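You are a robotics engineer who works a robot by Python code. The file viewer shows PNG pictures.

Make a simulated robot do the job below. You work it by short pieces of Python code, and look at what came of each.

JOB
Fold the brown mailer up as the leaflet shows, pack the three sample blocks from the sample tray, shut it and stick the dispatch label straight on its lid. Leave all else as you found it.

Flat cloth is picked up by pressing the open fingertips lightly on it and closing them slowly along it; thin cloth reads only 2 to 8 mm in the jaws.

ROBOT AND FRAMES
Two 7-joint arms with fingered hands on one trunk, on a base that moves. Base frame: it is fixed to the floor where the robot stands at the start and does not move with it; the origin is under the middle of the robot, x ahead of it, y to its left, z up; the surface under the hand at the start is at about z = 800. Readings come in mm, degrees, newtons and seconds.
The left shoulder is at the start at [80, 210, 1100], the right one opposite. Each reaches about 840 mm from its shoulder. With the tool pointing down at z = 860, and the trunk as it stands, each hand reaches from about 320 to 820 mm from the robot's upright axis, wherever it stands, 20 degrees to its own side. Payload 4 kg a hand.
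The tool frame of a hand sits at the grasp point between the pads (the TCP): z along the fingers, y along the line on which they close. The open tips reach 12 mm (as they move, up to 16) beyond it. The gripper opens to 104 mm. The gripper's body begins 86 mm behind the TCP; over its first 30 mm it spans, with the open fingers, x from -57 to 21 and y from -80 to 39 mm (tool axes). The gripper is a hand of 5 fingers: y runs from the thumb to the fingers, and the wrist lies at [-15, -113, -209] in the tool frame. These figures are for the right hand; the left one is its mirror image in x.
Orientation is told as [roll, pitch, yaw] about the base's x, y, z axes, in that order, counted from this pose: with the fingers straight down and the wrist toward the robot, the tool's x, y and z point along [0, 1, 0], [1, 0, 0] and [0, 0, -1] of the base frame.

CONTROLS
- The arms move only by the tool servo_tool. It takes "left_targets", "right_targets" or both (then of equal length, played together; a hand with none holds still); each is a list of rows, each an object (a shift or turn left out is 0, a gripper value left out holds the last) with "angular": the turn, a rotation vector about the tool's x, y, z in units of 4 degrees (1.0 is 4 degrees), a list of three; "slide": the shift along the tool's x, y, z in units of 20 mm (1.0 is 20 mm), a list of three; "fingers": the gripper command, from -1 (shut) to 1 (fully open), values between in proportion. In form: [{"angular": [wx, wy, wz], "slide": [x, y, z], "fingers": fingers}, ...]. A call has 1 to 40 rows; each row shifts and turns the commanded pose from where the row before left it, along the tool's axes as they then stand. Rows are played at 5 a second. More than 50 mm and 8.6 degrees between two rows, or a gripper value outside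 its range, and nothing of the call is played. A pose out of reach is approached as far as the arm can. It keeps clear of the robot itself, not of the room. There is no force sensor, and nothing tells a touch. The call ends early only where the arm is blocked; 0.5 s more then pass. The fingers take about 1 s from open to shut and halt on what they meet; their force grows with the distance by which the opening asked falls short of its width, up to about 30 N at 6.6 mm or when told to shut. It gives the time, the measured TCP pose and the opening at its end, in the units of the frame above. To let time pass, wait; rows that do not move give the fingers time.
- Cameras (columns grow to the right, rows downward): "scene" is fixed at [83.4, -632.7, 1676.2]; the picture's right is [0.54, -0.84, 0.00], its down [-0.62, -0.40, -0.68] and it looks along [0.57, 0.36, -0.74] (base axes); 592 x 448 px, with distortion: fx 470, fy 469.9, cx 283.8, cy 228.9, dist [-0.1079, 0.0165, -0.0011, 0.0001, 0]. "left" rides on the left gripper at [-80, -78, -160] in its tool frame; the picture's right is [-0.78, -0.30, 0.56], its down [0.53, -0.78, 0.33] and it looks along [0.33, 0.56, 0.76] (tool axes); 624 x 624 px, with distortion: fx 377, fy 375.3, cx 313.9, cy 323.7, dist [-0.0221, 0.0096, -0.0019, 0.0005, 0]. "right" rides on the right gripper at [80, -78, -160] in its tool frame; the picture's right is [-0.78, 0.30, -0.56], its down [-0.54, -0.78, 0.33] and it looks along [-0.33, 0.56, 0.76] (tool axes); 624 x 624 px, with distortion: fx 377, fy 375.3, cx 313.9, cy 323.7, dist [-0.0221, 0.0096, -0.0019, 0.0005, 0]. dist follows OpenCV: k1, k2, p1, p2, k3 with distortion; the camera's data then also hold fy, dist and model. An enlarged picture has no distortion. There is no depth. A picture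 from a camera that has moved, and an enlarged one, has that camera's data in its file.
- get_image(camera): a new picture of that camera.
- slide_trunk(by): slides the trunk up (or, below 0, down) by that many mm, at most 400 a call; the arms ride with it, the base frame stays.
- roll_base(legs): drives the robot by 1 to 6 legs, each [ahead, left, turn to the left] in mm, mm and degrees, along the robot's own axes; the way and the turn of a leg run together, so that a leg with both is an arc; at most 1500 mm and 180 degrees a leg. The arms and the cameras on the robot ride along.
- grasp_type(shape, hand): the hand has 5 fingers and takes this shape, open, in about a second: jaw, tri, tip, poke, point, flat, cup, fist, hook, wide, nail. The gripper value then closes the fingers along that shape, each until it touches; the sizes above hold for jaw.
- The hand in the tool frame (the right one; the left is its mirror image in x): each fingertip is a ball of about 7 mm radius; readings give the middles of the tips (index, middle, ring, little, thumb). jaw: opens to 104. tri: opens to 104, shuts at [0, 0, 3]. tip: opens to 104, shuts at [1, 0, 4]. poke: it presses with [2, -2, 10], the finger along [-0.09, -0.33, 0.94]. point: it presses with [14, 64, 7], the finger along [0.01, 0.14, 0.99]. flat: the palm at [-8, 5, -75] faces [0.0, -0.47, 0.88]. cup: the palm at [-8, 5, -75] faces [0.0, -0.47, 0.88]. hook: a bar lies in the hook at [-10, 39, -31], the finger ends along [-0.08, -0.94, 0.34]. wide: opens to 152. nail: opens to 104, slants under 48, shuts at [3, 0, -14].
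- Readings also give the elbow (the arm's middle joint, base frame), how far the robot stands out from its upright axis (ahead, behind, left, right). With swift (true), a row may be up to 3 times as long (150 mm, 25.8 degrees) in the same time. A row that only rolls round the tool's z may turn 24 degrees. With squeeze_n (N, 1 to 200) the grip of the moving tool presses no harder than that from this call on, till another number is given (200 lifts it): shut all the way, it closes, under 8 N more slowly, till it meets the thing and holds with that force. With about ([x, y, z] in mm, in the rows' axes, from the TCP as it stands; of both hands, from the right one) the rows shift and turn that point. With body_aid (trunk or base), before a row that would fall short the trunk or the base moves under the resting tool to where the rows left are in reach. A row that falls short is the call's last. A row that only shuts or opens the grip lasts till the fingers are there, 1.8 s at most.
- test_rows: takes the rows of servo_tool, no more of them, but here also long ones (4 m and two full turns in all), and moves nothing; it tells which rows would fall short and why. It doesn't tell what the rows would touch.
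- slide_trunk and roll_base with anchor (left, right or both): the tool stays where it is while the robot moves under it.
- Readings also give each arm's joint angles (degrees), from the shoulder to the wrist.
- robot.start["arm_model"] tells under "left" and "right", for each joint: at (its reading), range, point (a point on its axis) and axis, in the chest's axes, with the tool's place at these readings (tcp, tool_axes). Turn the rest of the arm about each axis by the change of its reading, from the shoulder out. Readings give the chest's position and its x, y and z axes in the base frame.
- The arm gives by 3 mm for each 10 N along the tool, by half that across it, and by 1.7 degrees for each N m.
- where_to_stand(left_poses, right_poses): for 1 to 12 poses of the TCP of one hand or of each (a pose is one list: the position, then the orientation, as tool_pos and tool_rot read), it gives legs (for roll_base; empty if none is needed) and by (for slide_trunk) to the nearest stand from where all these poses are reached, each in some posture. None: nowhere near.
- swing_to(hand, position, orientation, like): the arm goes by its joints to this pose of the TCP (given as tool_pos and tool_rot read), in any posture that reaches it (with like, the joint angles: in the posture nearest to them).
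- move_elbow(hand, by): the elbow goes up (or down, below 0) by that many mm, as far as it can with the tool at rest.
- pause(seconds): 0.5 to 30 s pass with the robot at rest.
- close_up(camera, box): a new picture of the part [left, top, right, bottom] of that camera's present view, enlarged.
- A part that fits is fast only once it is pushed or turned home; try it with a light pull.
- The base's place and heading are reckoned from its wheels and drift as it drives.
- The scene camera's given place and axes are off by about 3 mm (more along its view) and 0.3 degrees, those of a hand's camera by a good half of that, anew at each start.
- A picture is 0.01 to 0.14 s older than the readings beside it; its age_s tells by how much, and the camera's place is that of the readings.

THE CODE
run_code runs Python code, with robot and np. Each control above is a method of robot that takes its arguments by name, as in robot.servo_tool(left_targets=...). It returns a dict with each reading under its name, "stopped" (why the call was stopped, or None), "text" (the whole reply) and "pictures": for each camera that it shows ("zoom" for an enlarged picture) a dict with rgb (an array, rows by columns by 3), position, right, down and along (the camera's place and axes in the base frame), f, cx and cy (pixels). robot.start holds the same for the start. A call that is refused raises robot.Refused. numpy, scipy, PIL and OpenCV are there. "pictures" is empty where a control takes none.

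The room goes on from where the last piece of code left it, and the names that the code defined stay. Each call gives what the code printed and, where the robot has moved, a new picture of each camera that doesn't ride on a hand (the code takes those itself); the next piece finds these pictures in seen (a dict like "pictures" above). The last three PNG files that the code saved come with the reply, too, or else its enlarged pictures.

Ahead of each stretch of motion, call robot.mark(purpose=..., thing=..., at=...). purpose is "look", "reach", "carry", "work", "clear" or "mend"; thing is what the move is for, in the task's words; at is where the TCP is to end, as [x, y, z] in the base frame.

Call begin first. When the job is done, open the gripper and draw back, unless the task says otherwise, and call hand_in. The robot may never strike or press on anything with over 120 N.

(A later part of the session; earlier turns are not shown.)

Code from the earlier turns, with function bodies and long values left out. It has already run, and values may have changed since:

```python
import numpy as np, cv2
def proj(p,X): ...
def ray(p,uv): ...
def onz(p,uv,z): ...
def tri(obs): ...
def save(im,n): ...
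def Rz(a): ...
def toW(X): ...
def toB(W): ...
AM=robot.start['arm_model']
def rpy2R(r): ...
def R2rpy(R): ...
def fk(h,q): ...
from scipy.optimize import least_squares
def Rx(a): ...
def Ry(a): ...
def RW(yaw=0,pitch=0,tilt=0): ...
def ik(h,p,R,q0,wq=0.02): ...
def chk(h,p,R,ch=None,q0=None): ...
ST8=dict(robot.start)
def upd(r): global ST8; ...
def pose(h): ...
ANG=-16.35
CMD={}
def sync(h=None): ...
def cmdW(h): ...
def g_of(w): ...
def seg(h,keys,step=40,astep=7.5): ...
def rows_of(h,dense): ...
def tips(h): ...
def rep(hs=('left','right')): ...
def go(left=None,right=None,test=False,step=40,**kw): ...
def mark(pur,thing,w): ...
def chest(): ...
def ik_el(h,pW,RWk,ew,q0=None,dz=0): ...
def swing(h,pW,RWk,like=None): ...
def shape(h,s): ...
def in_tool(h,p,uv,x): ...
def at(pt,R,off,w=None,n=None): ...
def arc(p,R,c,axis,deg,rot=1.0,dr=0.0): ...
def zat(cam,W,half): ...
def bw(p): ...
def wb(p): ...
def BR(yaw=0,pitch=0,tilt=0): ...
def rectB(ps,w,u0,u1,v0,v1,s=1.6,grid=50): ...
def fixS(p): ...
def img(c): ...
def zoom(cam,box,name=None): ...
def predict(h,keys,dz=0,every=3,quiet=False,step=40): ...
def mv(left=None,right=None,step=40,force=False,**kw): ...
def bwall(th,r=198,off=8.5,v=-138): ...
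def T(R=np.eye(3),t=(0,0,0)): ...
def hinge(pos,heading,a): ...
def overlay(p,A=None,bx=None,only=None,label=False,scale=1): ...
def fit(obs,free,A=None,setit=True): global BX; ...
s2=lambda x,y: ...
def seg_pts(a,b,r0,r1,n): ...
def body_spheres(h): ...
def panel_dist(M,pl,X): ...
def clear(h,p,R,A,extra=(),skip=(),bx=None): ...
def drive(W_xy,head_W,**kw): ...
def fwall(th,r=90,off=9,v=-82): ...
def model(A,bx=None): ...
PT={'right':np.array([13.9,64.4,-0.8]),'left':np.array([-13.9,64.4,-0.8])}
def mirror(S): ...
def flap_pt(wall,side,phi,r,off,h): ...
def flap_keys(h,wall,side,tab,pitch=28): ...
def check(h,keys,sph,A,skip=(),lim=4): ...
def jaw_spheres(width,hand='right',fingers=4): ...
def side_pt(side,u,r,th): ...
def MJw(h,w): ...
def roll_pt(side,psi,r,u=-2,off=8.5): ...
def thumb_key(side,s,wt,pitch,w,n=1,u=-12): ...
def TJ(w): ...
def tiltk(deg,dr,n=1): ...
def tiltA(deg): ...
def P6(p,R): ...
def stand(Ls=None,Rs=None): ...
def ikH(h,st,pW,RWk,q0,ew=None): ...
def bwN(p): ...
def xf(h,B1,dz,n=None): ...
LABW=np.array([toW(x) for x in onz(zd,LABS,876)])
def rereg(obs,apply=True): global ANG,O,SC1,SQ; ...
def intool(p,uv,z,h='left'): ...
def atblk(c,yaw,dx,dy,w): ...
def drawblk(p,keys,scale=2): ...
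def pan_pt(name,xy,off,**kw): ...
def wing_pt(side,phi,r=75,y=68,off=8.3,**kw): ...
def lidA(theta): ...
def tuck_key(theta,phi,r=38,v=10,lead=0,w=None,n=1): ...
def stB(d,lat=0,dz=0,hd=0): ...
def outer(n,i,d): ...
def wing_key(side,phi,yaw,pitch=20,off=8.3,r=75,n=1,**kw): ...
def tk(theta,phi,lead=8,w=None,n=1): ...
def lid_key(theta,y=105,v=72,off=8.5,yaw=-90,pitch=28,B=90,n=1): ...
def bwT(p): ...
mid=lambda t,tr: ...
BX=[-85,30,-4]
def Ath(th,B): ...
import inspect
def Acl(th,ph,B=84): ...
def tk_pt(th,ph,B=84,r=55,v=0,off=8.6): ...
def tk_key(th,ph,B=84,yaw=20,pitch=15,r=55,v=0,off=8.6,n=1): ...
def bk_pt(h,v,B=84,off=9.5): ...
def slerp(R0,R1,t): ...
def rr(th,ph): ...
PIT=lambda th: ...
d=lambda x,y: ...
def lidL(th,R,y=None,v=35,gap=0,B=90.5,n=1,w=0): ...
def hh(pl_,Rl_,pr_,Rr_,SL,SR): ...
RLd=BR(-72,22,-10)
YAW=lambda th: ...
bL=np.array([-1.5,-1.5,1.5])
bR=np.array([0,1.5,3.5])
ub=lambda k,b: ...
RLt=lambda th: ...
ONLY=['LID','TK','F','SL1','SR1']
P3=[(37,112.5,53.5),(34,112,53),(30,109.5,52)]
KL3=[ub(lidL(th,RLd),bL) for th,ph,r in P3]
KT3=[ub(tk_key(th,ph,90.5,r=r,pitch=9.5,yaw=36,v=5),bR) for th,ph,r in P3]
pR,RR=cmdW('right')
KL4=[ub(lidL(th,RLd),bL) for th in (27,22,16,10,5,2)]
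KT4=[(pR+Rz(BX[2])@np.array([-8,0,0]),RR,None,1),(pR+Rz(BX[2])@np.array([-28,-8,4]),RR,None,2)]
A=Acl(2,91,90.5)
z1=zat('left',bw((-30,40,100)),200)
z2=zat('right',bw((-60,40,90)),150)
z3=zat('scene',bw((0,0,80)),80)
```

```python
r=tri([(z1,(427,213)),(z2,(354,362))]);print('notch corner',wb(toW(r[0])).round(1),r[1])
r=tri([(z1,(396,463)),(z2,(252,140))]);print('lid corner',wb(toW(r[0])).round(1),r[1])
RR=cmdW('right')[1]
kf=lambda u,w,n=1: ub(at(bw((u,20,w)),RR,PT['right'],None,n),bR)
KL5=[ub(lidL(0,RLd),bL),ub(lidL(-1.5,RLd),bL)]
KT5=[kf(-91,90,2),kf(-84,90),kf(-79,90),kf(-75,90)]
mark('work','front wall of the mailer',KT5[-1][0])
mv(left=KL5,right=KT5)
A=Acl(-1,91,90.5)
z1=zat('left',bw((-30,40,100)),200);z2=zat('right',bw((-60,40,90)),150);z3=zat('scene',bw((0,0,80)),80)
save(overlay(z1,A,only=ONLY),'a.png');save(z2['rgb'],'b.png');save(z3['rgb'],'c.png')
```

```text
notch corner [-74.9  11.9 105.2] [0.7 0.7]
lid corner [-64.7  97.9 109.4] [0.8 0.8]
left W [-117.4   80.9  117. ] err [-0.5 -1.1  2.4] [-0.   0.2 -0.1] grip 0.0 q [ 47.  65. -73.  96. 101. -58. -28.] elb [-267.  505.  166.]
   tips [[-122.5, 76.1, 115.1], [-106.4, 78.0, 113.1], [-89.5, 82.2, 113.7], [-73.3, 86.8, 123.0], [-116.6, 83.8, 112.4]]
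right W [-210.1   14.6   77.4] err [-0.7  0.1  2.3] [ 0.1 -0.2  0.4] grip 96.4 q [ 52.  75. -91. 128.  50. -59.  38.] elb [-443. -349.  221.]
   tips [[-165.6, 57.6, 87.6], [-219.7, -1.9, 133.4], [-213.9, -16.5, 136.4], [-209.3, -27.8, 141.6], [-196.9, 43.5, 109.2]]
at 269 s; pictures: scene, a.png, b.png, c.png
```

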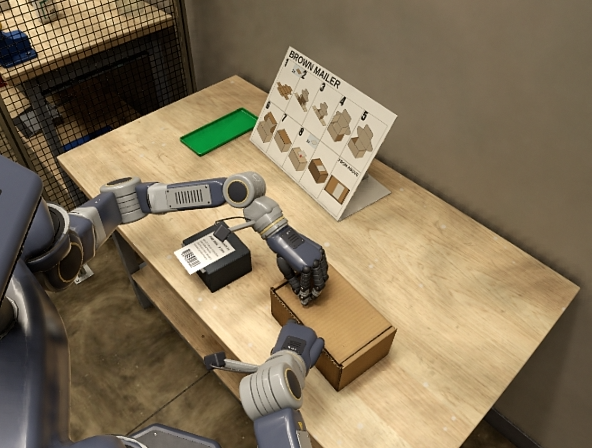

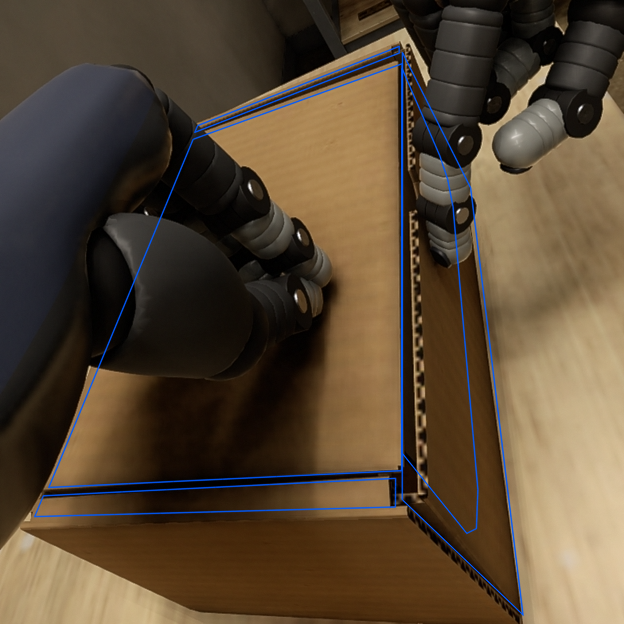

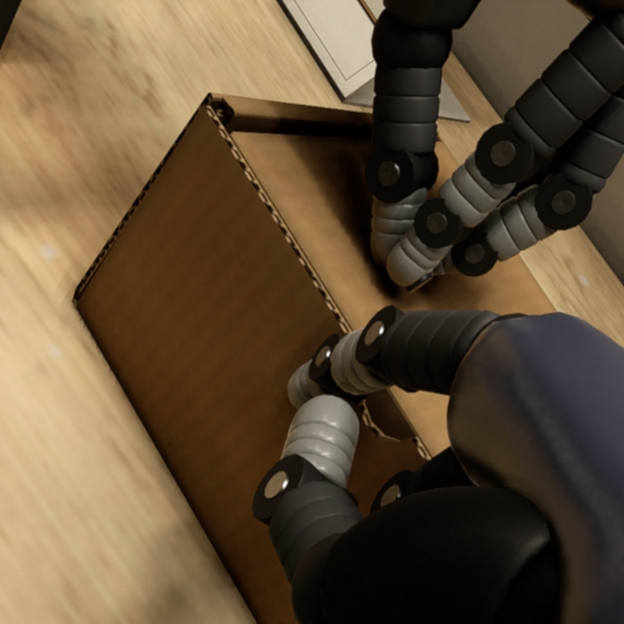

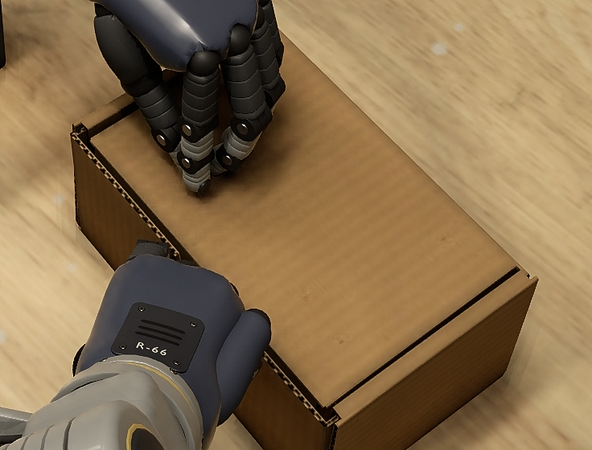

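```python
KL6=[ub(lidL(-2.5,RLd),bL)]
KT6=[kf(-72.5,90),kf(-70,90)]
mark('work','front wall of the mailer',KT6[-1][0])
mv(left=KL6,right=KT6)
A=Acl(-2,91,90.5)
z1=zat('left',bw((-30,40,100)),200);z2=zat('right',bw((-60,40,90)),150);z3=zat('scene',bw((0,0,80)),80)
save(overlay(z1,A,only=ONLY),'a.png');save(z2['rgb'],'b.png');save(z3['rgb'],'c.png');print(wb(tips('right')[0]))
```

```text
left W [-119.4   80.6  114.8] err [-2.5 -1.4  2. ] [-0.   0.1 -0.1] grip 0.0 q [ 47.  65. -73.  96. 100. -58. -28.] elb [-265.  507.  161.]
   tips [[-124.5, 75.8, 112.9], [-108.4, 77.7, 110.9], [-91.5, 81.9, 111.6], [-75.4, 86.5, 120.9], [-118.6, 83.5, 110.2]]
right W [-205.1   15.    80. ] err [-0.7  0.9  4.9] [ 0.2 -0.2  0.5] grip 0.0 q [ 52.  75. -91. 127.  51. -59.  38.] elb [-443. -349.  221.]
   tips [[-161.1, 58.0, 89.1], [-214.7, -1.6, 135.9], [-208.9, -16.2, 138.9], [-204.2, -27.6, 144.1], [-192.0, 43.9, 111.8]]
[-73.92098691  17.837976    89.05791736]
at 270 s; pictures: scene, a.png, b.png, c.png
```

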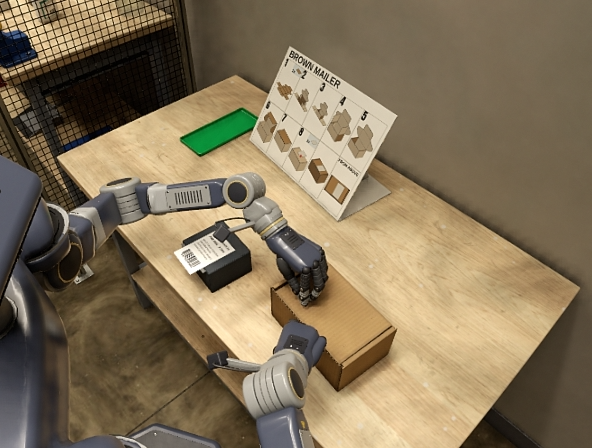

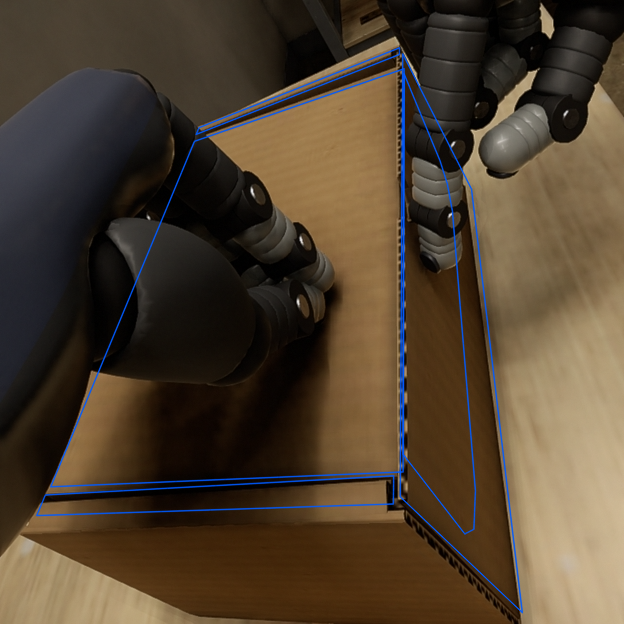

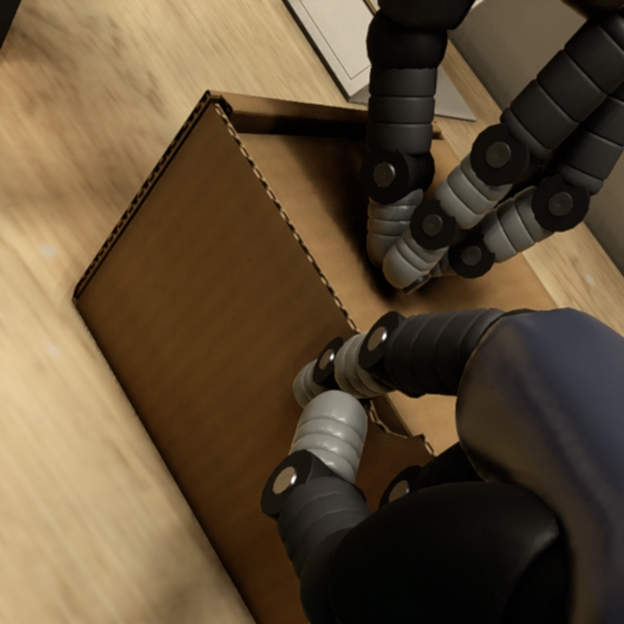

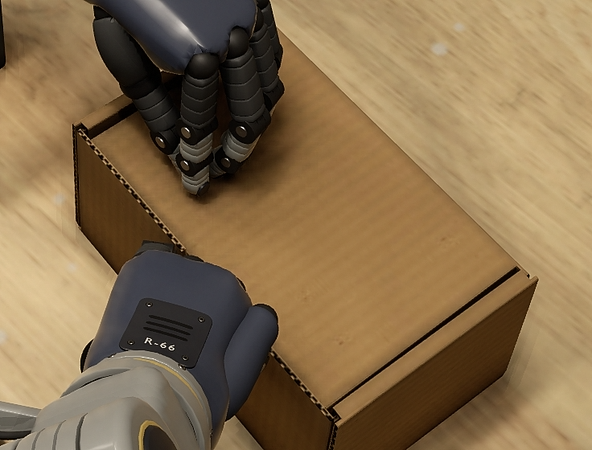

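```python
pL,RL=cmdW('left')
KL7=[(pL+np.array([0,0,7]),RL,None,1),(pL+np.array([0,2,18]),RL,None,1),(pL+np.array([-2,10,42]),RL,None,1)]
KT7=[kf(-76,90),kf(-86,94),kf(-98,110)]
mark('clear','lid of the mailer',KL7[-1][0])
mv(left=KL7,right=KT7)
A=Acl(0,91,90.5)
z1=zat('left',bw((-30,40,100)),200);z2=zat('right',bw((-60,40,90)),150);z3=zat('scene',bw((0,0,80)),80)
save(overlay(z1,A,only=ONLY),'a.png');save(z2['rgb'],'b.png');save(z3['rgb'],'c.png')
```

```text
left W [-120.9   90.5  157.3] err [-2.  -1.5  2.5] [-0.   0.2 -0. ] grip 0.0 q [ 47.  70. -69.  97. 104. -61. -25.] elb [-260.  512.  188.]
   tips [[-126.0, 85.7, 155.4], [-109.9, 87.6, 153.4], [-93.0, 91.8, 154.0], [-76.9, 96.4, 163.3], [-120.2, 93.4, 152.7]]
right W [-232.7   18.4   98. ] err [-0.4  1.8  2.9] [ 0.1 -0.2  0.2] grip 96.2 q [ 53.  78. -88. 133.  53. -63.  42.] elb [-444. -351.  230.]
   tips [[-186.6, 62.9, 107.8], [-242.3, 2.0, 154.0], [-236.6, -12.6, 157.0], [-232.0, -24.0, 162.2], [-219.4, 47.3, 129.8]]
at 271 s; pictures: scene, a.png, b.png, c.png
```

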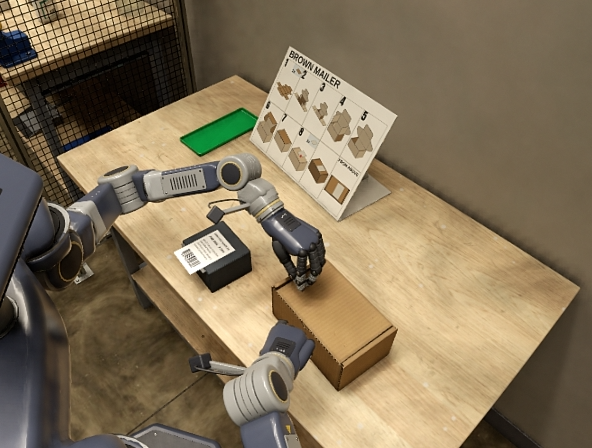

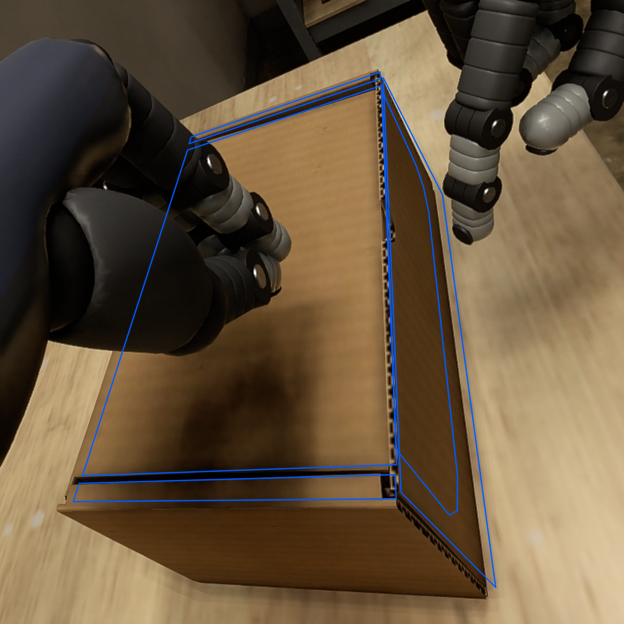

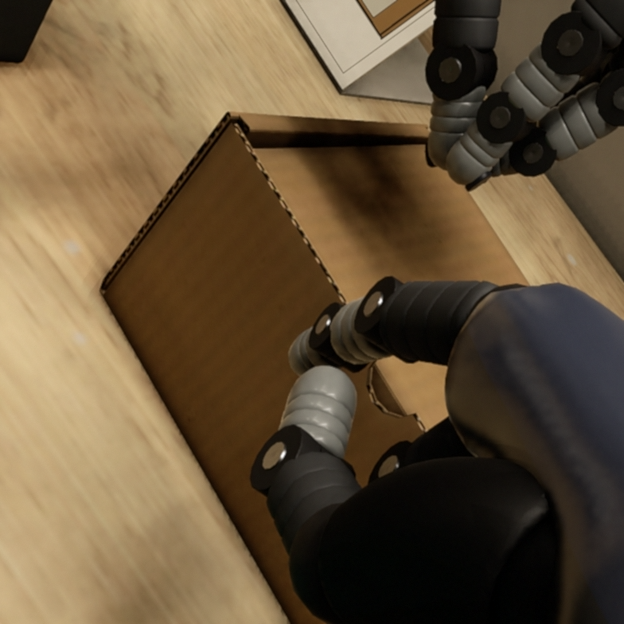

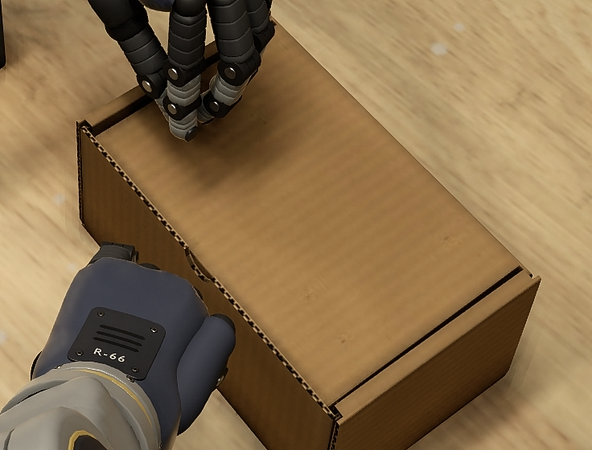

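```python
z1=zoom('scene',[275,125,365,215]);z2=zat('scene',(-170,335,76),45);pr=img('right');pl=img('left')
save(cv2.resize(z1['rgb'],None,fx=1.6,fy=1.6,interpolation=cv2.INTER_CUBIC),'a.png');save(cv2.resize(z2['rgb'],None,fx=1.6,fy=1.6,interpolation=cv2.INTER_CUBIC),'b.png');save(pr['rgb'],'c.png')
print(LABW)
```

```text
[[-233.25723392  377.15180728   76.        ]
 [-120.22459811  366.60290536   76.        ]
 [-127.61967816  290.69307034   76.        ]
 [-240.4285625   301.66208208   76.        ]]
at 273 s; pictures: a.png, b.png, c.png
```

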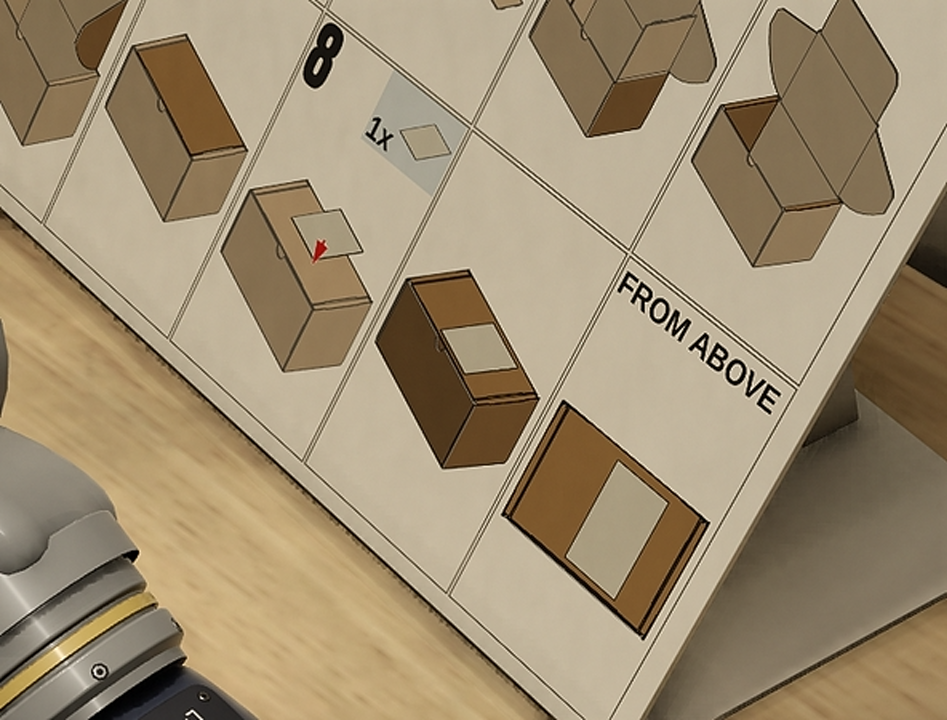

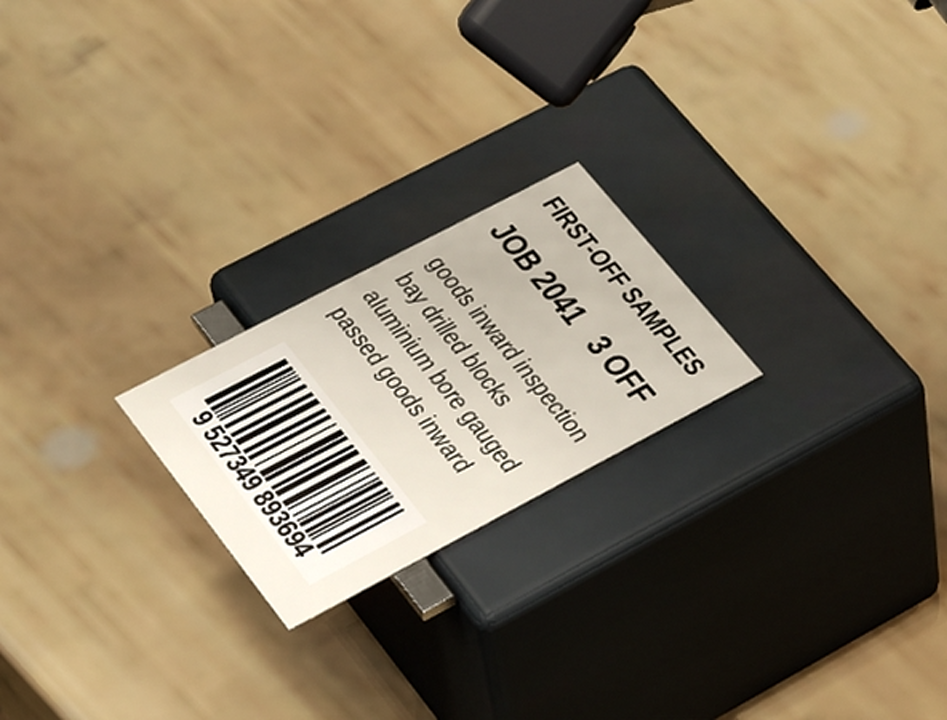

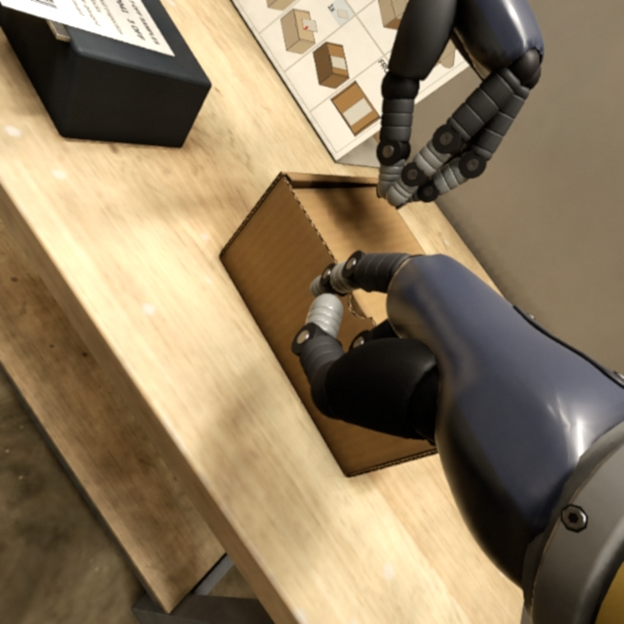

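```python
for j in robot.start['arm_model']['left']['joints'] if 'joints' in robot.start['arm_model']['left'] else []: print(j['range'])
print(toW((0,0,800)),ANG)
```

```text
[-744.29455004  297.59181873    0.        ] -17.291487821682242
at 273 s; pictures: none, as the robot has not moved
```

```python
print(AM['left']['range'],AM['right']['range'])
LY=-5.45
Lpick=(np.array([-228.8,338.6,76]),RW(LY,80));Lpre=(np.array([-290,344.5,88]),RW(LY,78));Lup=(np.array([-238,339,135]),RW(LY,75))
Lpl=(bw((-49,-19.6,132)),BR(0,75))
Rp=[at(bw(q),BR(65,25),PT['right'])[:2] for q in ((50,-19.6,113),(50,12,113),(-50,12,110),(-50,-50,110))]
for st in ((-760,60,10,0),(-760,80,5,0),(-780,100,0,0),(-740,100,10,0),(-740,80,10,60)):
    print('==',st)
    q=np.array([20,20,-20,90,0,0,0.])
    for k in (Lpre,Lpick,Lup,Lpl): q=ikH('left',st,*k,q,ew=20)
    q=np.array(ST8['right_joint angles'],float)
    for k in Rp[:3]: q=ikH('right',st,*k,q,ew=200)
```

```text
[[-107.0, 107.0], [-66.0, 124.0], [-147.0, 147.0], [2.0, 147.0], [-164.0, 164.0], [-115.0, 115.0], [-172.0, 172.0]] [[-107.0, 107.0], [-66.0, 124.0], [-147.0, 147.0], [2.0, 147.0], [-164.0, 164.0], [-115.0, 115.0], [-172.0, 172.0]]
== (-760, 60, 10, 0)
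   [-290.  344.   88.] err 0.0 [ 10. -10.   4.  99. -46.  39.  53.] elb [-788.  255.    7.] wr [-516.  381.   20.] d 359
   [-229.  339.   76.] err 0.0 [  7.   1.   2.  86. -37.  39.  42.] elb [-736.  276.   -1.] wr [-452.  375.    1.] d 412
   [-238  339  135] err 0.0 [  8.   0.   2. 102. -64.  27.  72.] elb [-738.  275.   -1.] wr [-467.  376.   80.] d 348
   [-140.   18.  132.] err 0.0 [ -29.   29.  -22.   68. -109.  -37.  111.] elb [-595.  247.   28.] wr [-369.   55.   77.] d 474
   [-59. -48.  85.] err 0.0 [ 45.  70. -68.  53. 113. -55. -61.] elb [-428. -307.  193.] wr [-142. -220.  227.] d 518
   [-56. -16.  85.] err 0.0 [ 42.  72. -71.  54. 113. -51. -59.] elb [-418. -298.  200.] wr [-139. -189.  227.] d 517
   [-155.   -7.   82.] err 0.0 [ 59.  71. -84.  84. 108. -40. -43.] elb [-479. -359.  199.] wr [-239. -180.  224.] d 419
== (-760, 80, 5, 0)
   [-290.  344.   88.] err 0.0 [  3. -16.  12. 102. -37.  37.  45.] elb [-799.  280.   15.] wr [-516.  381.   20.] d 345
   [-229.  339.   76.] err 0.0 [  1.  -4.  10.  90. -33.  37.  38.] elb [-740.  290.    1.] wr [-452.  375.    1.] d 396
   [-238  339  135] err 0.0 [ -2.  -5.  14. 106. -60.  24.  67.] elb [-744.  290.    1.] wr [-467.  376.   80.] d 330
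   [-140.   18.  132.] err 0.0 [ -30.   27.  -17.   70. -110.  -38.  109.] elb [-590.  252.   23.] wr [-369.   55.   77.] d 468
   [-59. -48.  85.] err 0.0 [ 36.  71. -64.  46. 112. -59. -65.] elb [-435. -282.  194.] wr [-142. -220.  227.] d 537
   [-56. -16.  85.] err 0.0 [ 34.  72. -67.  47. 113. -55. -63.] elb [-426. -274.  199.] wr [-139. -189.  227.] d 535
   [-155.   -7.   82.] err 0.0 [ 53.  71. -83.  79. 111. -43. -48.] elb [-490. -343.  199.] wr [-239. -180.  224.] d 437
== (-780, 100, 0, 0)
   [-290.  344.   88.] err 0.0 [  4. -17.  12. 103. -32.  35.  39.] elb [-806.  301.   17.] wr [-516.  381.   21.] d 342
   [-229.  339.   76.] err 0.0 [  3.  -4.  11.  90. -29.  36.  33.] elb [-745.  306.    1.] wr [-452.  375.    1.] d 395
   [-238  339  135] err 0.0 [ -2.  -5.  16. 106. -55.  21.  62.] elb [-749.  308.    2.] wr [-467.  376.   80.] d 328
   [-140.   18.  132.] err 0.0 [-67.  36.  50.  68.  10.  25. -40.] elb [-651.  155.   48.] wr [-369.   55.   77.] d 476
   [-59. -48.  85.] err 0.0 [ 20.  73. -44.  26. 100. -67. -74.] elb [-442. -219.  200.] wr [-142. -220.  227.] d 576
   [-56. -16.  85.] err 0.0 [ 18.  73. -46.  27. 101. -64. -72.] elb [-438. -210.  199.] wr [-139. -189.  227.] d 574
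   [-155.   -7.   82.] err 0.0 [ 42.  70. -77.  68. 113. -48. -54.] elb [-507. -312.  196.] wr [-239. -180.  224.] d 475
== (-740, 100, 10, 0)
   [-290.  344.   88.] err 0.0 [ -2. -17.   7. 104. -32.  35.  38.] elb [-806.  304.   18.] wr [-516.  381.   21.] d 339
   [-229.  339.   76.] err 0.0 [ -2.  -5.   4.  91. -27.  35.  31.] elb [-747.  314.    2.] wr [-452.  375.    1.] d 392
   [-238  339  135] err 0.0 [ -8.  -6.  10. 107. -53.  20.  59.] elb [-752.  317.    3.] wr [-467.  376.   80.] d 325
   [-140.   18.  132.] err 0.0 [-76.  35.  47.  66.  16.  27. -45.] elb [-646.  168.   47.] wr [-369.   55.   77.] d 481
   [-59. -48.  85.] err 0.0 [ 52.  70. -71.  57. 115. -57. -63.] elb [-432. -293.  193.] wr [-142. -220.  227.] d 508
   [-56. -16.  85.] err 0.0 [ 50.  71. -74.  59. 116. -53. -61.] elb [-422. -287.  199.] wr [-139. -189.  227.] d 503
   [-155.   -7.   82.] err 0.0 [ 67.  71. -86.  87. 112. -43. -48.] elb [-492. -340.  200.] wr [-239. -180.  224.] d 406
== (-740, 80, 10, 60)
   [-290.  344.   88.] err 0.0 [  8. -15.   3.  91. -34.  47.  38.] elb [-790.  270.   74.] wr [-516.  381.   21.] d 394
   [-229.  339.   76.] err 0.0 [  6.  -3.  -0.  78. -27.  47.  29.] elb [-735.  292.   60.] wr [-452.  375.    1.] d 442
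   [-238  339  135] err 0.0 [  4.  -7.   3.  96. -43.  32.  47.] elb [-754.  287.   63.] wr [-467.  376.   80.] d 371
   [-140.   18.  132.] err 0.0 [-56.  26.  15.  60.  37.  38. -48.] elb [-623.  216.   82.] wr [-369.   55.   77.] d 501
   [-59. -48.  85.] err 0.0 [ 47.  59. -60.  55. 102. -59. -67.] elb [-436. -277.  197.] wr [-142. -220.  227.] d 515
   [-56. -16.  85.] err 0.0 [ 44.  59. -62.  56. 102. -55. -64.] elb [-428. -269.  200.] wr [-139. -189.  227.] d 512
   [-155.   -7.   82.] err 0.0 [ 65.  58. -83.  84. 101. -44. -51.] elb [-498. -330.  198.] wr [-239. -180.  224.] d 417
at 273 s; pictures: none, as the robot has not moved
```

```python
# room-fixed points for re-registering after the drive, taken from the present pictures
pl0=img('left');pr0=img('right');ps0=img('scene')
zA=zat('right',bw((-67,105,55)),70);zB=zat('left',bw((-67,105,55)),120)
save(zA['rgb'],'b.png');save(zB['rgb'],'c.png')
mark('reach','dispatch label',Lpre[0])
drive((-745,85),10)
pr=img('right');pl=img('left')
save(np.hstack([overlay(pr,Acl(-2,91,90.5),only=['F','SL','SR','LID']),overlay(pl,Acl(-2,91,90.5),only=['F','SL','SR','LID'])]),'a.png')
```

```text
base [-745.    80.9 -800. ] 10.391487821682242
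left W [-286.1  206.9  156.6] err [-3.2  2.7  1.8] [0.1 0.3 0.1] grip 0.0 q [ 47.  70. -69.  97. 104. -61. -25.] elb [-570.  549.  191.]
   tips [[-289.1, 200.5, 154.7], [-274.9, 208.2, 152.7], [-260.7, 218.3, 153.3], [-247.4, 228.5, 162.6], [-286.5, 209.8, 152.0]]
right W [-363.9   99.    98.3] err [-3.   6.5  3.2] [ 0.2 -0.2  0.5] grip 96.2 q [ 53.  78. -88. 133.  53. -63.  42.] elb [-425. -320.  233.]
   tips [[-337.6, 157.4, 108.3], [-366.8, 80.1, 154.3], [-356.0, 68.6, 157.3], [-347.5, 59.8, 162.4], [-362.3, 130.7, 130.1]]
at 278 s; pictures: scene, b.png, c.png, a.png
```

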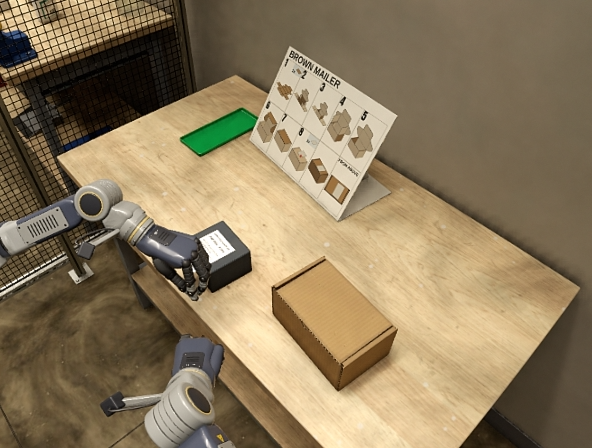

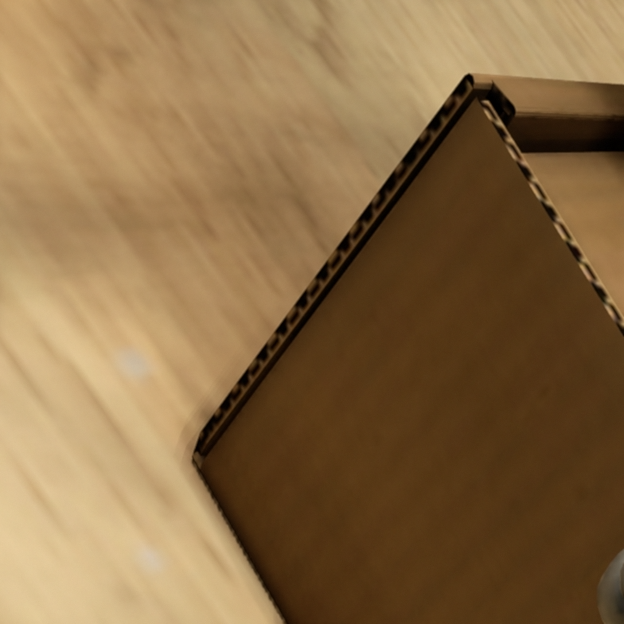

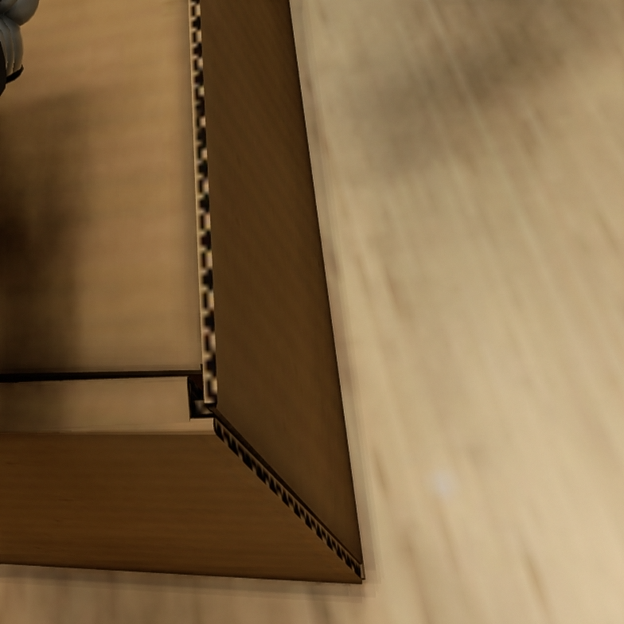

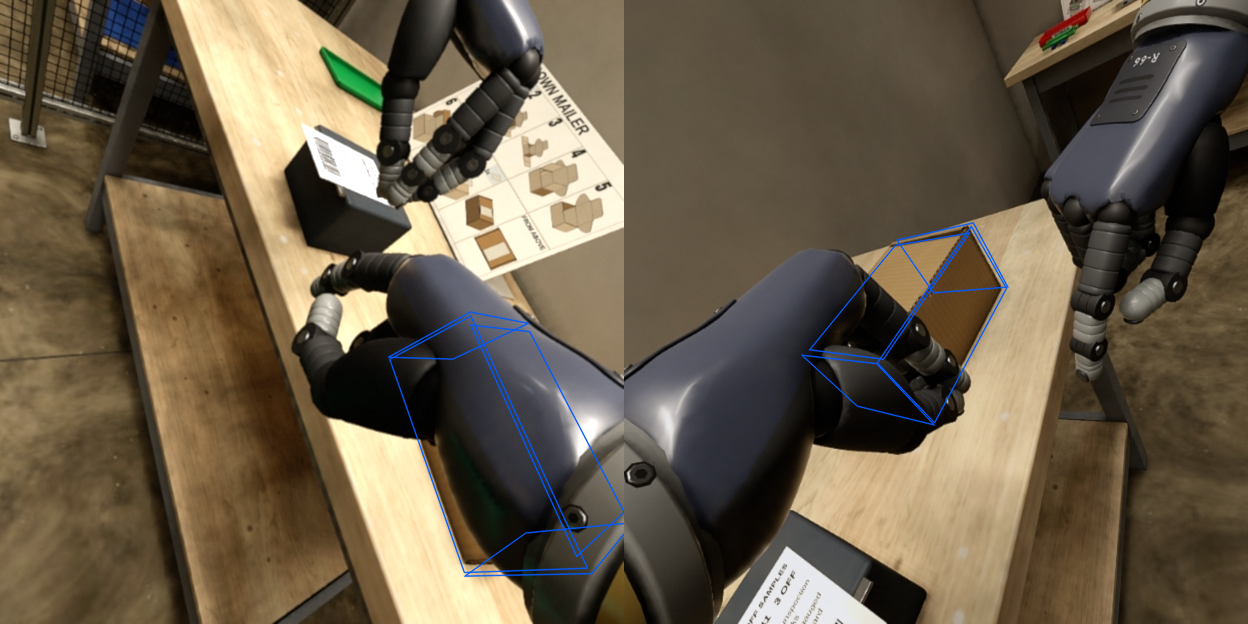

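```python
zr=zat('right',(-180,335,66),70);zl=zoom('left',[80,490,280,624]);zs=zat('scene',bw((0,0,70)),75)
def dots(p,Ws,sc=1):
    im=np.ascontiguousarray(p['rgb'].copy())
    if sc!=1: im=cv2.resize(im,None,fx=sc,fy=sc,interpolation=cv2.INTER_CUBIC)
    for uv in proj(p,toB(np.array(Ws))): cv2.circle(im,tuple(np.int32(((uv+.5)*sc-.5)*16)),40,(255,0,0),1,cv2.LINE_AA,4)
    return im
save(dots(zr,LABW,1.5),'a.png');save(dots(zl,LABW,1.5),'b.png');save(overlay(zs,Acl(-2,91,90.5),only=['F','SL','SR','LID'],scale=1.6),'c.png')
print(zl['rgb'].shape)
```

```text
(624, 624, 3)
at 280 s; pictures: a.png, b.png, c.png
```

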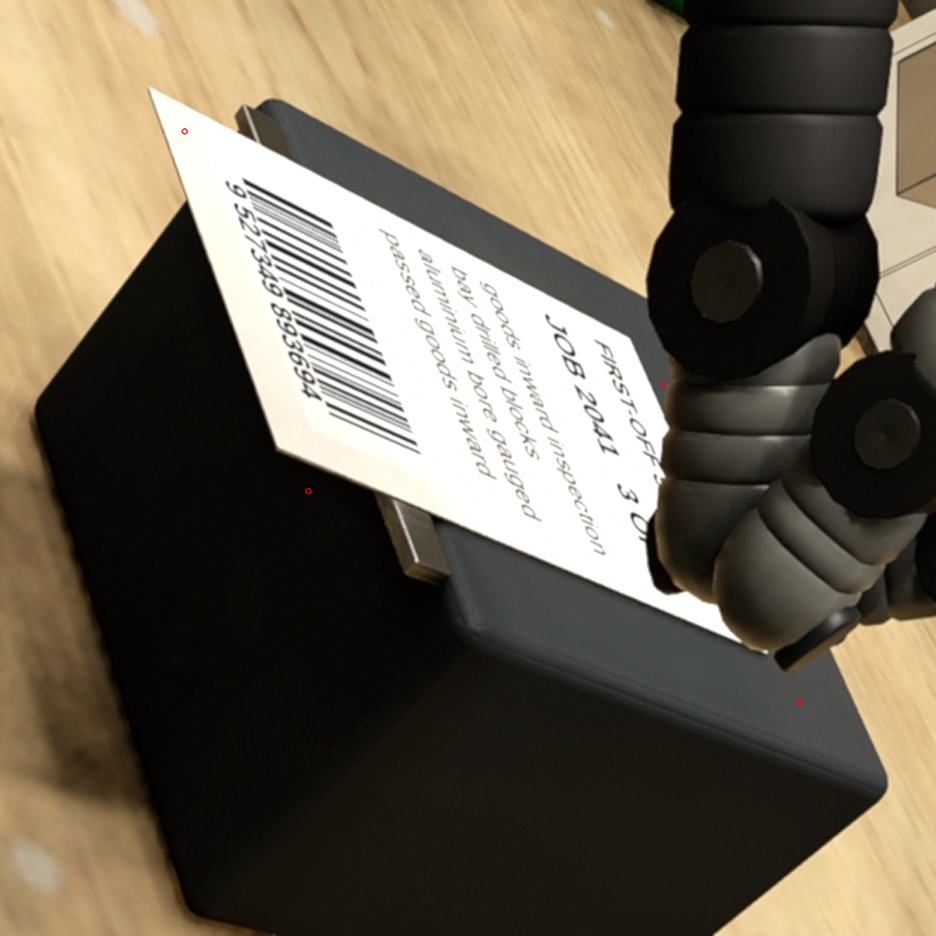

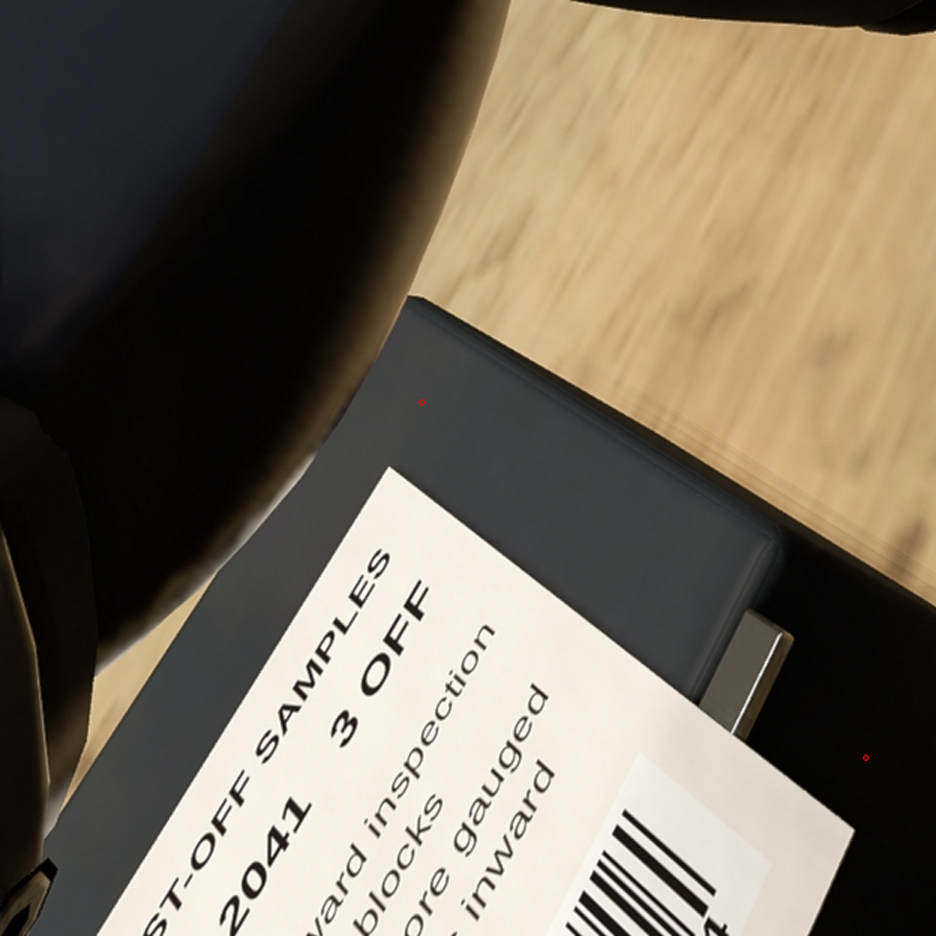

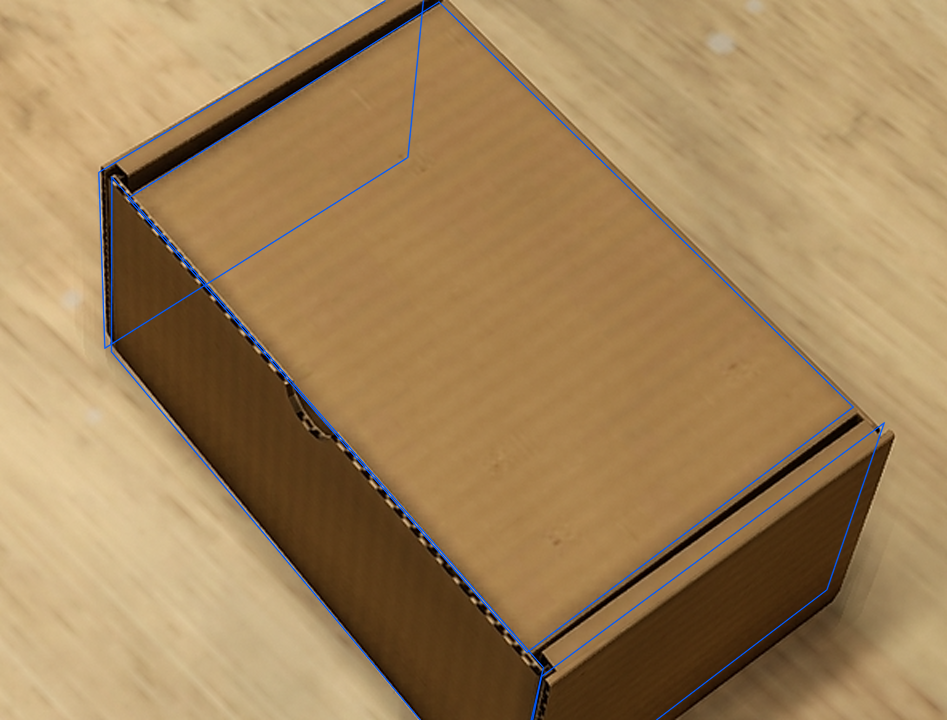

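```python
LOB=[(zr,0,d(149,88)),(zr,1,d(631,337)),(zr,3,d(276,449)),(zr,2,d(768,654)),(zl,2,d(389,467)),(zl,3,d(854,829))]
def labC(x,L=114,Wd=75):
    loc=np.array([[-L/2,Wd/2,0],[L/2,Wd/2,0],[L/2,-Wd/2,0],[-L/2,-Wd/2,0]])
    R=Rz(x[3])@Ry(x[4] if len(x)>4 else 0)@Rx(x[5] if len(x)>5 else 0)
    return loc@R.T+np.array(x[:3])
def fitlab(obs,x0,size=False):
    def f(x):
        C=labC(x[:len(x0)],*(x[len(x0):] if size else (114,75)));r=[]
        for p,i,uv in obs:
            X=toB(C[i]);r+=list((proj(p,X)[0]-uv)*np.linalg.norm(X-np.array(p['position']))/p['f'])
        return np.array(r)
    s=least_squares(f,list(x0)+([114,75] if size else []));print(s.x.round(2),'res',np.hypot(*s.fun.reshape(-1,2).T).round(1));return s.x
xl=fitlab(LOB,[-180,335,76,-5]);_=fitlab(LOB,[-180,335,76,-5],size=True);_=fitlab(LOB,[-180,335,76,-5,0,0])
e=lambda x,y:((x+.5)/1.6-.5,(y+.5)/1.6-.5)
SOB=[(z2,0,e(115,399)),(z2,1,e(578,163)),(z2,2,e(763,374)),(z2,3,e(288,630))]
xs=fitlab(SOB,[-180,335,76,-5]);print([toW(onz(z2,uv,876)).round(1) for _,_,uv in SOB])
print('spot scene',toW(onz(z2,e(68,447),800)).round(1),'spot right',toW(onz(zr,d(35,868),800)).round(1))
```

```text
[-184.28  341.77   76.5    -3.79] res [0.3 0.3 0.5 0.7 0.3 0.5]
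[-183.94  342.13   76.28   -3.9   113.81   75.71] res [0.1 0.2 0.6 0.6 0.4 0.4]
[-1.8421e+02  3.4179e+02  7.6500e+01 -3.7500e+00  9.0000e-02  2.8000e-01] res [0.1 0.2 0.5 0.5 0.5 0.5]
[-180.23  334.52   75.32   -5.35] res [0.3 0.3 0.3 0.1]
[array([[-233.5,  377. ,   76. ]]), array([[-120.5,  366.3,   76. ]]), array([[-127.3,  291.2,   76. ]]), array([[-240.6,  301.9,   76. ]])]
spot scene [[-224.7  434.4    0. ]] spot right [[-241.1  291.7    0. ]]
at 280 s; pictures: none, as the robot has not moved
```

```python
LABW=labC([-180.3,334.3,76.3,-5.35])
rereg([(p,uv,LABW[i]) for p,i,uv in LOB])
sync();rep()
for h,b in (('left',bL),('right',bR)): CMD[h]=(CMD[h][0]-Rz(ANG)@b,CMD[h][1])
c,Ac=chest();st=(c[0],c[1],np.degrees(np.arctan2(Ac[1,0],Ac[0,0])),c[2]-299);print(st)
LY=-5.35;ax=Rz(LY)@np.array([1,0,0.]);FE=(LABW[0]+LABW[3])/2
Lpre=(FE-ax*75+np.array([0,0,14]),RW(LY,78))
for ew in (20,60):
    q=ikH('left',st,*Lpre,np.array([10,0,0,95,-40,38,45.]),ew=ew)
q0=np.array(ST8['left_joint angles'],float)
for t in np.linspace(0,1,11):
    P,Rr,pts,_=fk('left',q0+(q-q0)*t);P=Ac@P+c;Rr=Ac@Rr
    sp=[(P+Rr@cc,r) for cc,r in list(body_spheres('left'))+jaw_spheres(100,'left')]
    over=[s[2]-r for s,r in sp if s[0]+r>-263]
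    print(round(t,1),P.round(),'z',Rr[:,2].round(2),'maxu',round(max(s[0]+r for s,r in sp)),'low over table',round(min(over)) if over else None,'elb',(Ac@pts[3]+c).round())
```

```text
shift [ 5.22 12.58  1.56] res [0.4 0.5 0.5 0.6 0.5 0.5]
left W [-285.9  202.1  156.6] err [0. 0. 0.] [0. 0. 0.] grip 0.0 q [ 47.  70. -69.  97. 104. -61. -25.] elb [-561.  552.  191.]
   tips [[-289.1, 195.9, 154.7], [-274.6, 203.2, 152.7], [-260.2, 212.9, 153.3], [-246.6, 222.7, 162.6], [-286.3, 205.1, 152.0]]
right W [-366.6   96.4   98.3] err [0. 0. 0.] [0. 0. 0.] grip 96.2 q [ 53.  78. -88. 133.  53. -63.  42.] elb [-439. -321.  233.]
   tips [[-338.8, 154.0, 108.3], [-370.0, 77.6, 154.3], [-359.5, 65.9, 157.3], [-351.3, 56.8, 162.4], [-364.1, 128.1, 130.1]]
(np.float64(-746.5854265831382), np.float64(88.47508955844134), np.float64(8.950902990309798), np.float64(-2.5))
   [-312.  347.   90.] err 0.0 [ 11. -20.   3. 106. -41.  39.  47.] elb [-816.  268.   21.] wr [-538.  383.   23.] d 328
   [-312.  347.   90.] err 0.0 [  5. -20.   7. 106. -38.  38.  45.] elb [-819.  277.   21.] wr [-538.  383.   23.] d 328
0.0 [-289.  205.  158.] z [ 0.05 -0.41 -0.91] maxu -216 low over table 167 elb [-564.  553.  186.]
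0.1 [-235.  192.  192.] z [ 0.27 -0.52 -0.81] maxu -166 low over table 150 elb [-559.  524.  142.]
0.2 [-192.  200.  227.] z [ 0.48 -0.58 -0.65] maxu -130 low over table 176 elb [-562.  490.  102.]
0.3 [-162.  230.  254.] z [ 0.66 -0.57 -0.48] maxu -109 low over table 197 elb [-573.  454.   67.]
0.4 [-148.  273.  264.] z [ 0.81 -0.49 -0.33] maxu -104 low over table 205 elb [-592.  418.   39.]
0.5 [-152.  319.  257.] z [ 0.91 -0.36 -0.21] maxu -118 low over table 198 elb [-618.  382.   17.]
0.6 [-170.  358.  237.] z [ 0.97 -0.21 -0.13] maxu -145 low over table 178 elb [-652.  350.    3.]
0.7 [-199.  382.  209.] z [ 0.99 -0.09 -0.09] maxu -181 low over table 148 elb [-690.  322.   -4.]
0.8 [-234.  387.  177.] z [ 1.   -0.03 -0.08] maxu -218 low over table 114 elb [-732.  301.   -3.]
0.9 [-271.  374.  138.] z [ 0.99 -0.03 -0.11] maxu -253 low over table 182 elb [-776.  285.    6.]
1.0 [-312.  347.   90.] z [ 0.97 -0.09 -0.21] maxu -288 low over table None elb [-820.  277.   21.]
at 280 s; pictures: none, as the robot has not moved
```

```python
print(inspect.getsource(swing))
Lpre=(FE-ax*58+np.array([0,0,6]),RW(LY,79))
q=ikH('left',st,*Lpre,np.array([10,-10,0,95,-40,38,45.]),ew=20)
mark('reach','dispatch label',Lpre[0])
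swing('left',Lpre[0],Lpre[1],like=[float(x) for x in q])
shape('left','tri')
pl=img('left');pr=img('right')
save(dots(pl,LABW,1.4),'a.png');save(dots(pr,LABW,1.4),'b.png')
```

```text
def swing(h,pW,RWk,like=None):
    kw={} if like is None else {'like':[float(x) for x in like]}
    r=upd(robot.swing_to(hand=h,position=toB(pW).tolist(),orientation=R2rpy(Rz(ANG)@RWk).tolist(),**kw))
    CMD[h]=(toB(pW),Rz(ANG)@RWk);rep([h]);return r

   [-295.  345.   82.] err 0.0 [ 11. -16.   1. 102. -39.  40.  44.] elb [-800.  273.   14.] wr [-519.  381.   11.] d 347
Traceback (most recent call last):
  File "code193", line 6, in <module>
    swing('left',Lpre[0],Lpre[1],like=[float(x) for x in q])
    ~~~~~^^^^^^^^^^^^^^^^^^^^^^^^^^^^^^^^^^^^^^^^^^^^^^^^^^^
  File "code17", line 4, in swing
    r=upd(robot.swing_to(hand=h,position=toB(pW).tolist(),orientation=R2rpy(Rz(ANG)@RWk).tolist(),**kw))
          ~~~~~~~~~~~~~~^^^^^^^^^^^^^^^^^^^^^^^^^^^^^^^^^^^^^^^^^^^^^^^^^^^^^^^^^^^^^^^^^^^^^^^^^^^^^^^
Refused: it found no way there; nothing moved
at 280 s; pictures: scene
```

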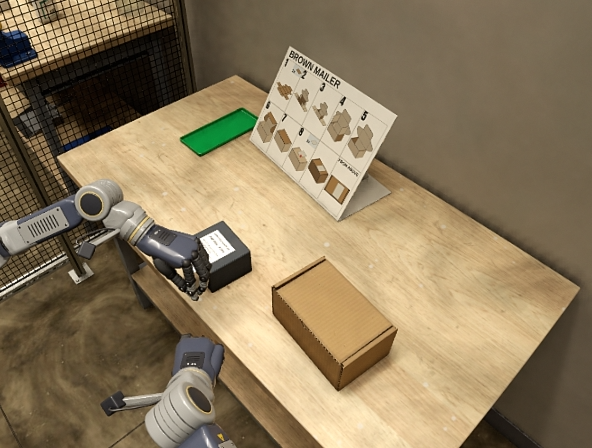

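```python
pL,RL=cmdW('left')
Lpick=(FE+ax*8,RW(LY,80));Lup=(FE+np.array([0,0,62]),RW(LY,75));Lmid=(np.array([-190,150,150]),RW(LY,75));Lpl=(bw((-47,-19.6,134)),BR(0,75))
K1=[(np.array([-300,275,150]),slerp(RL,Lpre[1],0.5)),Lpre]
print(predict('left',K1+[Lpick,Lup,Lmid,Lpl]))
r=go(left=K1+[Lpick],test=True)
r=go(left=K1+[Lpick,Lup,Lmid,Lpl],test=True)
stand([Lpre,Lpick,Lup,Lpl],Rp)
```

```text
2 [-292.  239.  153.] err 0.0 [ 64.  56. -74. 112.  90. -47. -25.] elb [-650.  551.  124.] wr [-420.  411.  258.]
5 [-300.  275.  150.] err 0.0 [ 86.  38. -87. 121.  81. -36. -36.] elb [-739.  491.   59.] wr [-485.  417.  201.]
8 [-297.  310.  116.] err 1.4 [ 107.   39. -119.  116.  164.  -11. -133.] elb [-804.  478.   68.] wr [-515.  406.  106.]
11 [-295.  345.   82.] err 62.6 [ 107.   18. -109.   93.  164.  -34. -145.] elb [-763.  389.   12.] wr [-464.  421.   20.]
14 [-233.  339.  107.] err 9.6 [ 107.   12. -110.   98.  164.  -23. -151.] elb [-749.  361.    4.] wr [-452.  382.   45.]
17 [-218.  264.  143.] err 5.9 [ 107.    3. -119.  105.  164.   -8. -161.] elb [-728.  323.   -3.] wr [-443.  305.   90.]
20 [-190.  150.  150.] err 0.0 [  88.  -22. -104.   97.  150.  -11. -172.] elb [-709.  199.   17.] wr [-419.  187.   95.]
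23 [-151.   51.  138.] err 0.1 [  92.  -50.  -93.   76.  122.  -29. -172.] elb [-680.   80.  104.] wr [-380.   88.   83.]
24 [-138.   18.  134.] err 2.4 [  96.  -66.  -76.   69.  101.  -43. -172.] elb [-650.   38.  179.] wr [-367.   58.   79.]
[(9, 'reach', np.float64(25.4)), (10, 'reach', np.float64(46.7)), (11, 'reach', np.float64(62.6)), (12, 'reach', np.float64(37.0)), (13, 'reach', np.float64(11.3)), (14, 'reach', np.float64(9.6)), (17, 'reach', np.float64(5.9))]
14 rows: every row is in reach
left fingertips at the last pose, as now bent (base frame): [[503.0, -113.0, 881.0], [510.0, -98.0, 881.0], [512.0, -80.0, 882.0], [507.0, -62.0, 887.0], [504.0, -105.0, 873.0]]
25 rows: left hand would fall short: row 22, 23, 24, 25 (row 22: the arm would meet the other arm; short by 33.0 mm and 0.0 degrees; another posture of the arm reaches the last pose; with body_aid the robot looks for a place from which the rows are in reach)
left fingertips at the last pose, as now bent (base frame): [[505.0, -447.0, 938.0], [511.0, -431.0, 938.0], [513.0, -414.0, 939.0], [509.0, -396.0, 945.0], [505.0, -439.0, 931.0]]
stand W [-674.  100.] 8.8 trunk 0.0 [[75.0, 0.0, 0.0]]
at 282 s; pictures: scene
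```

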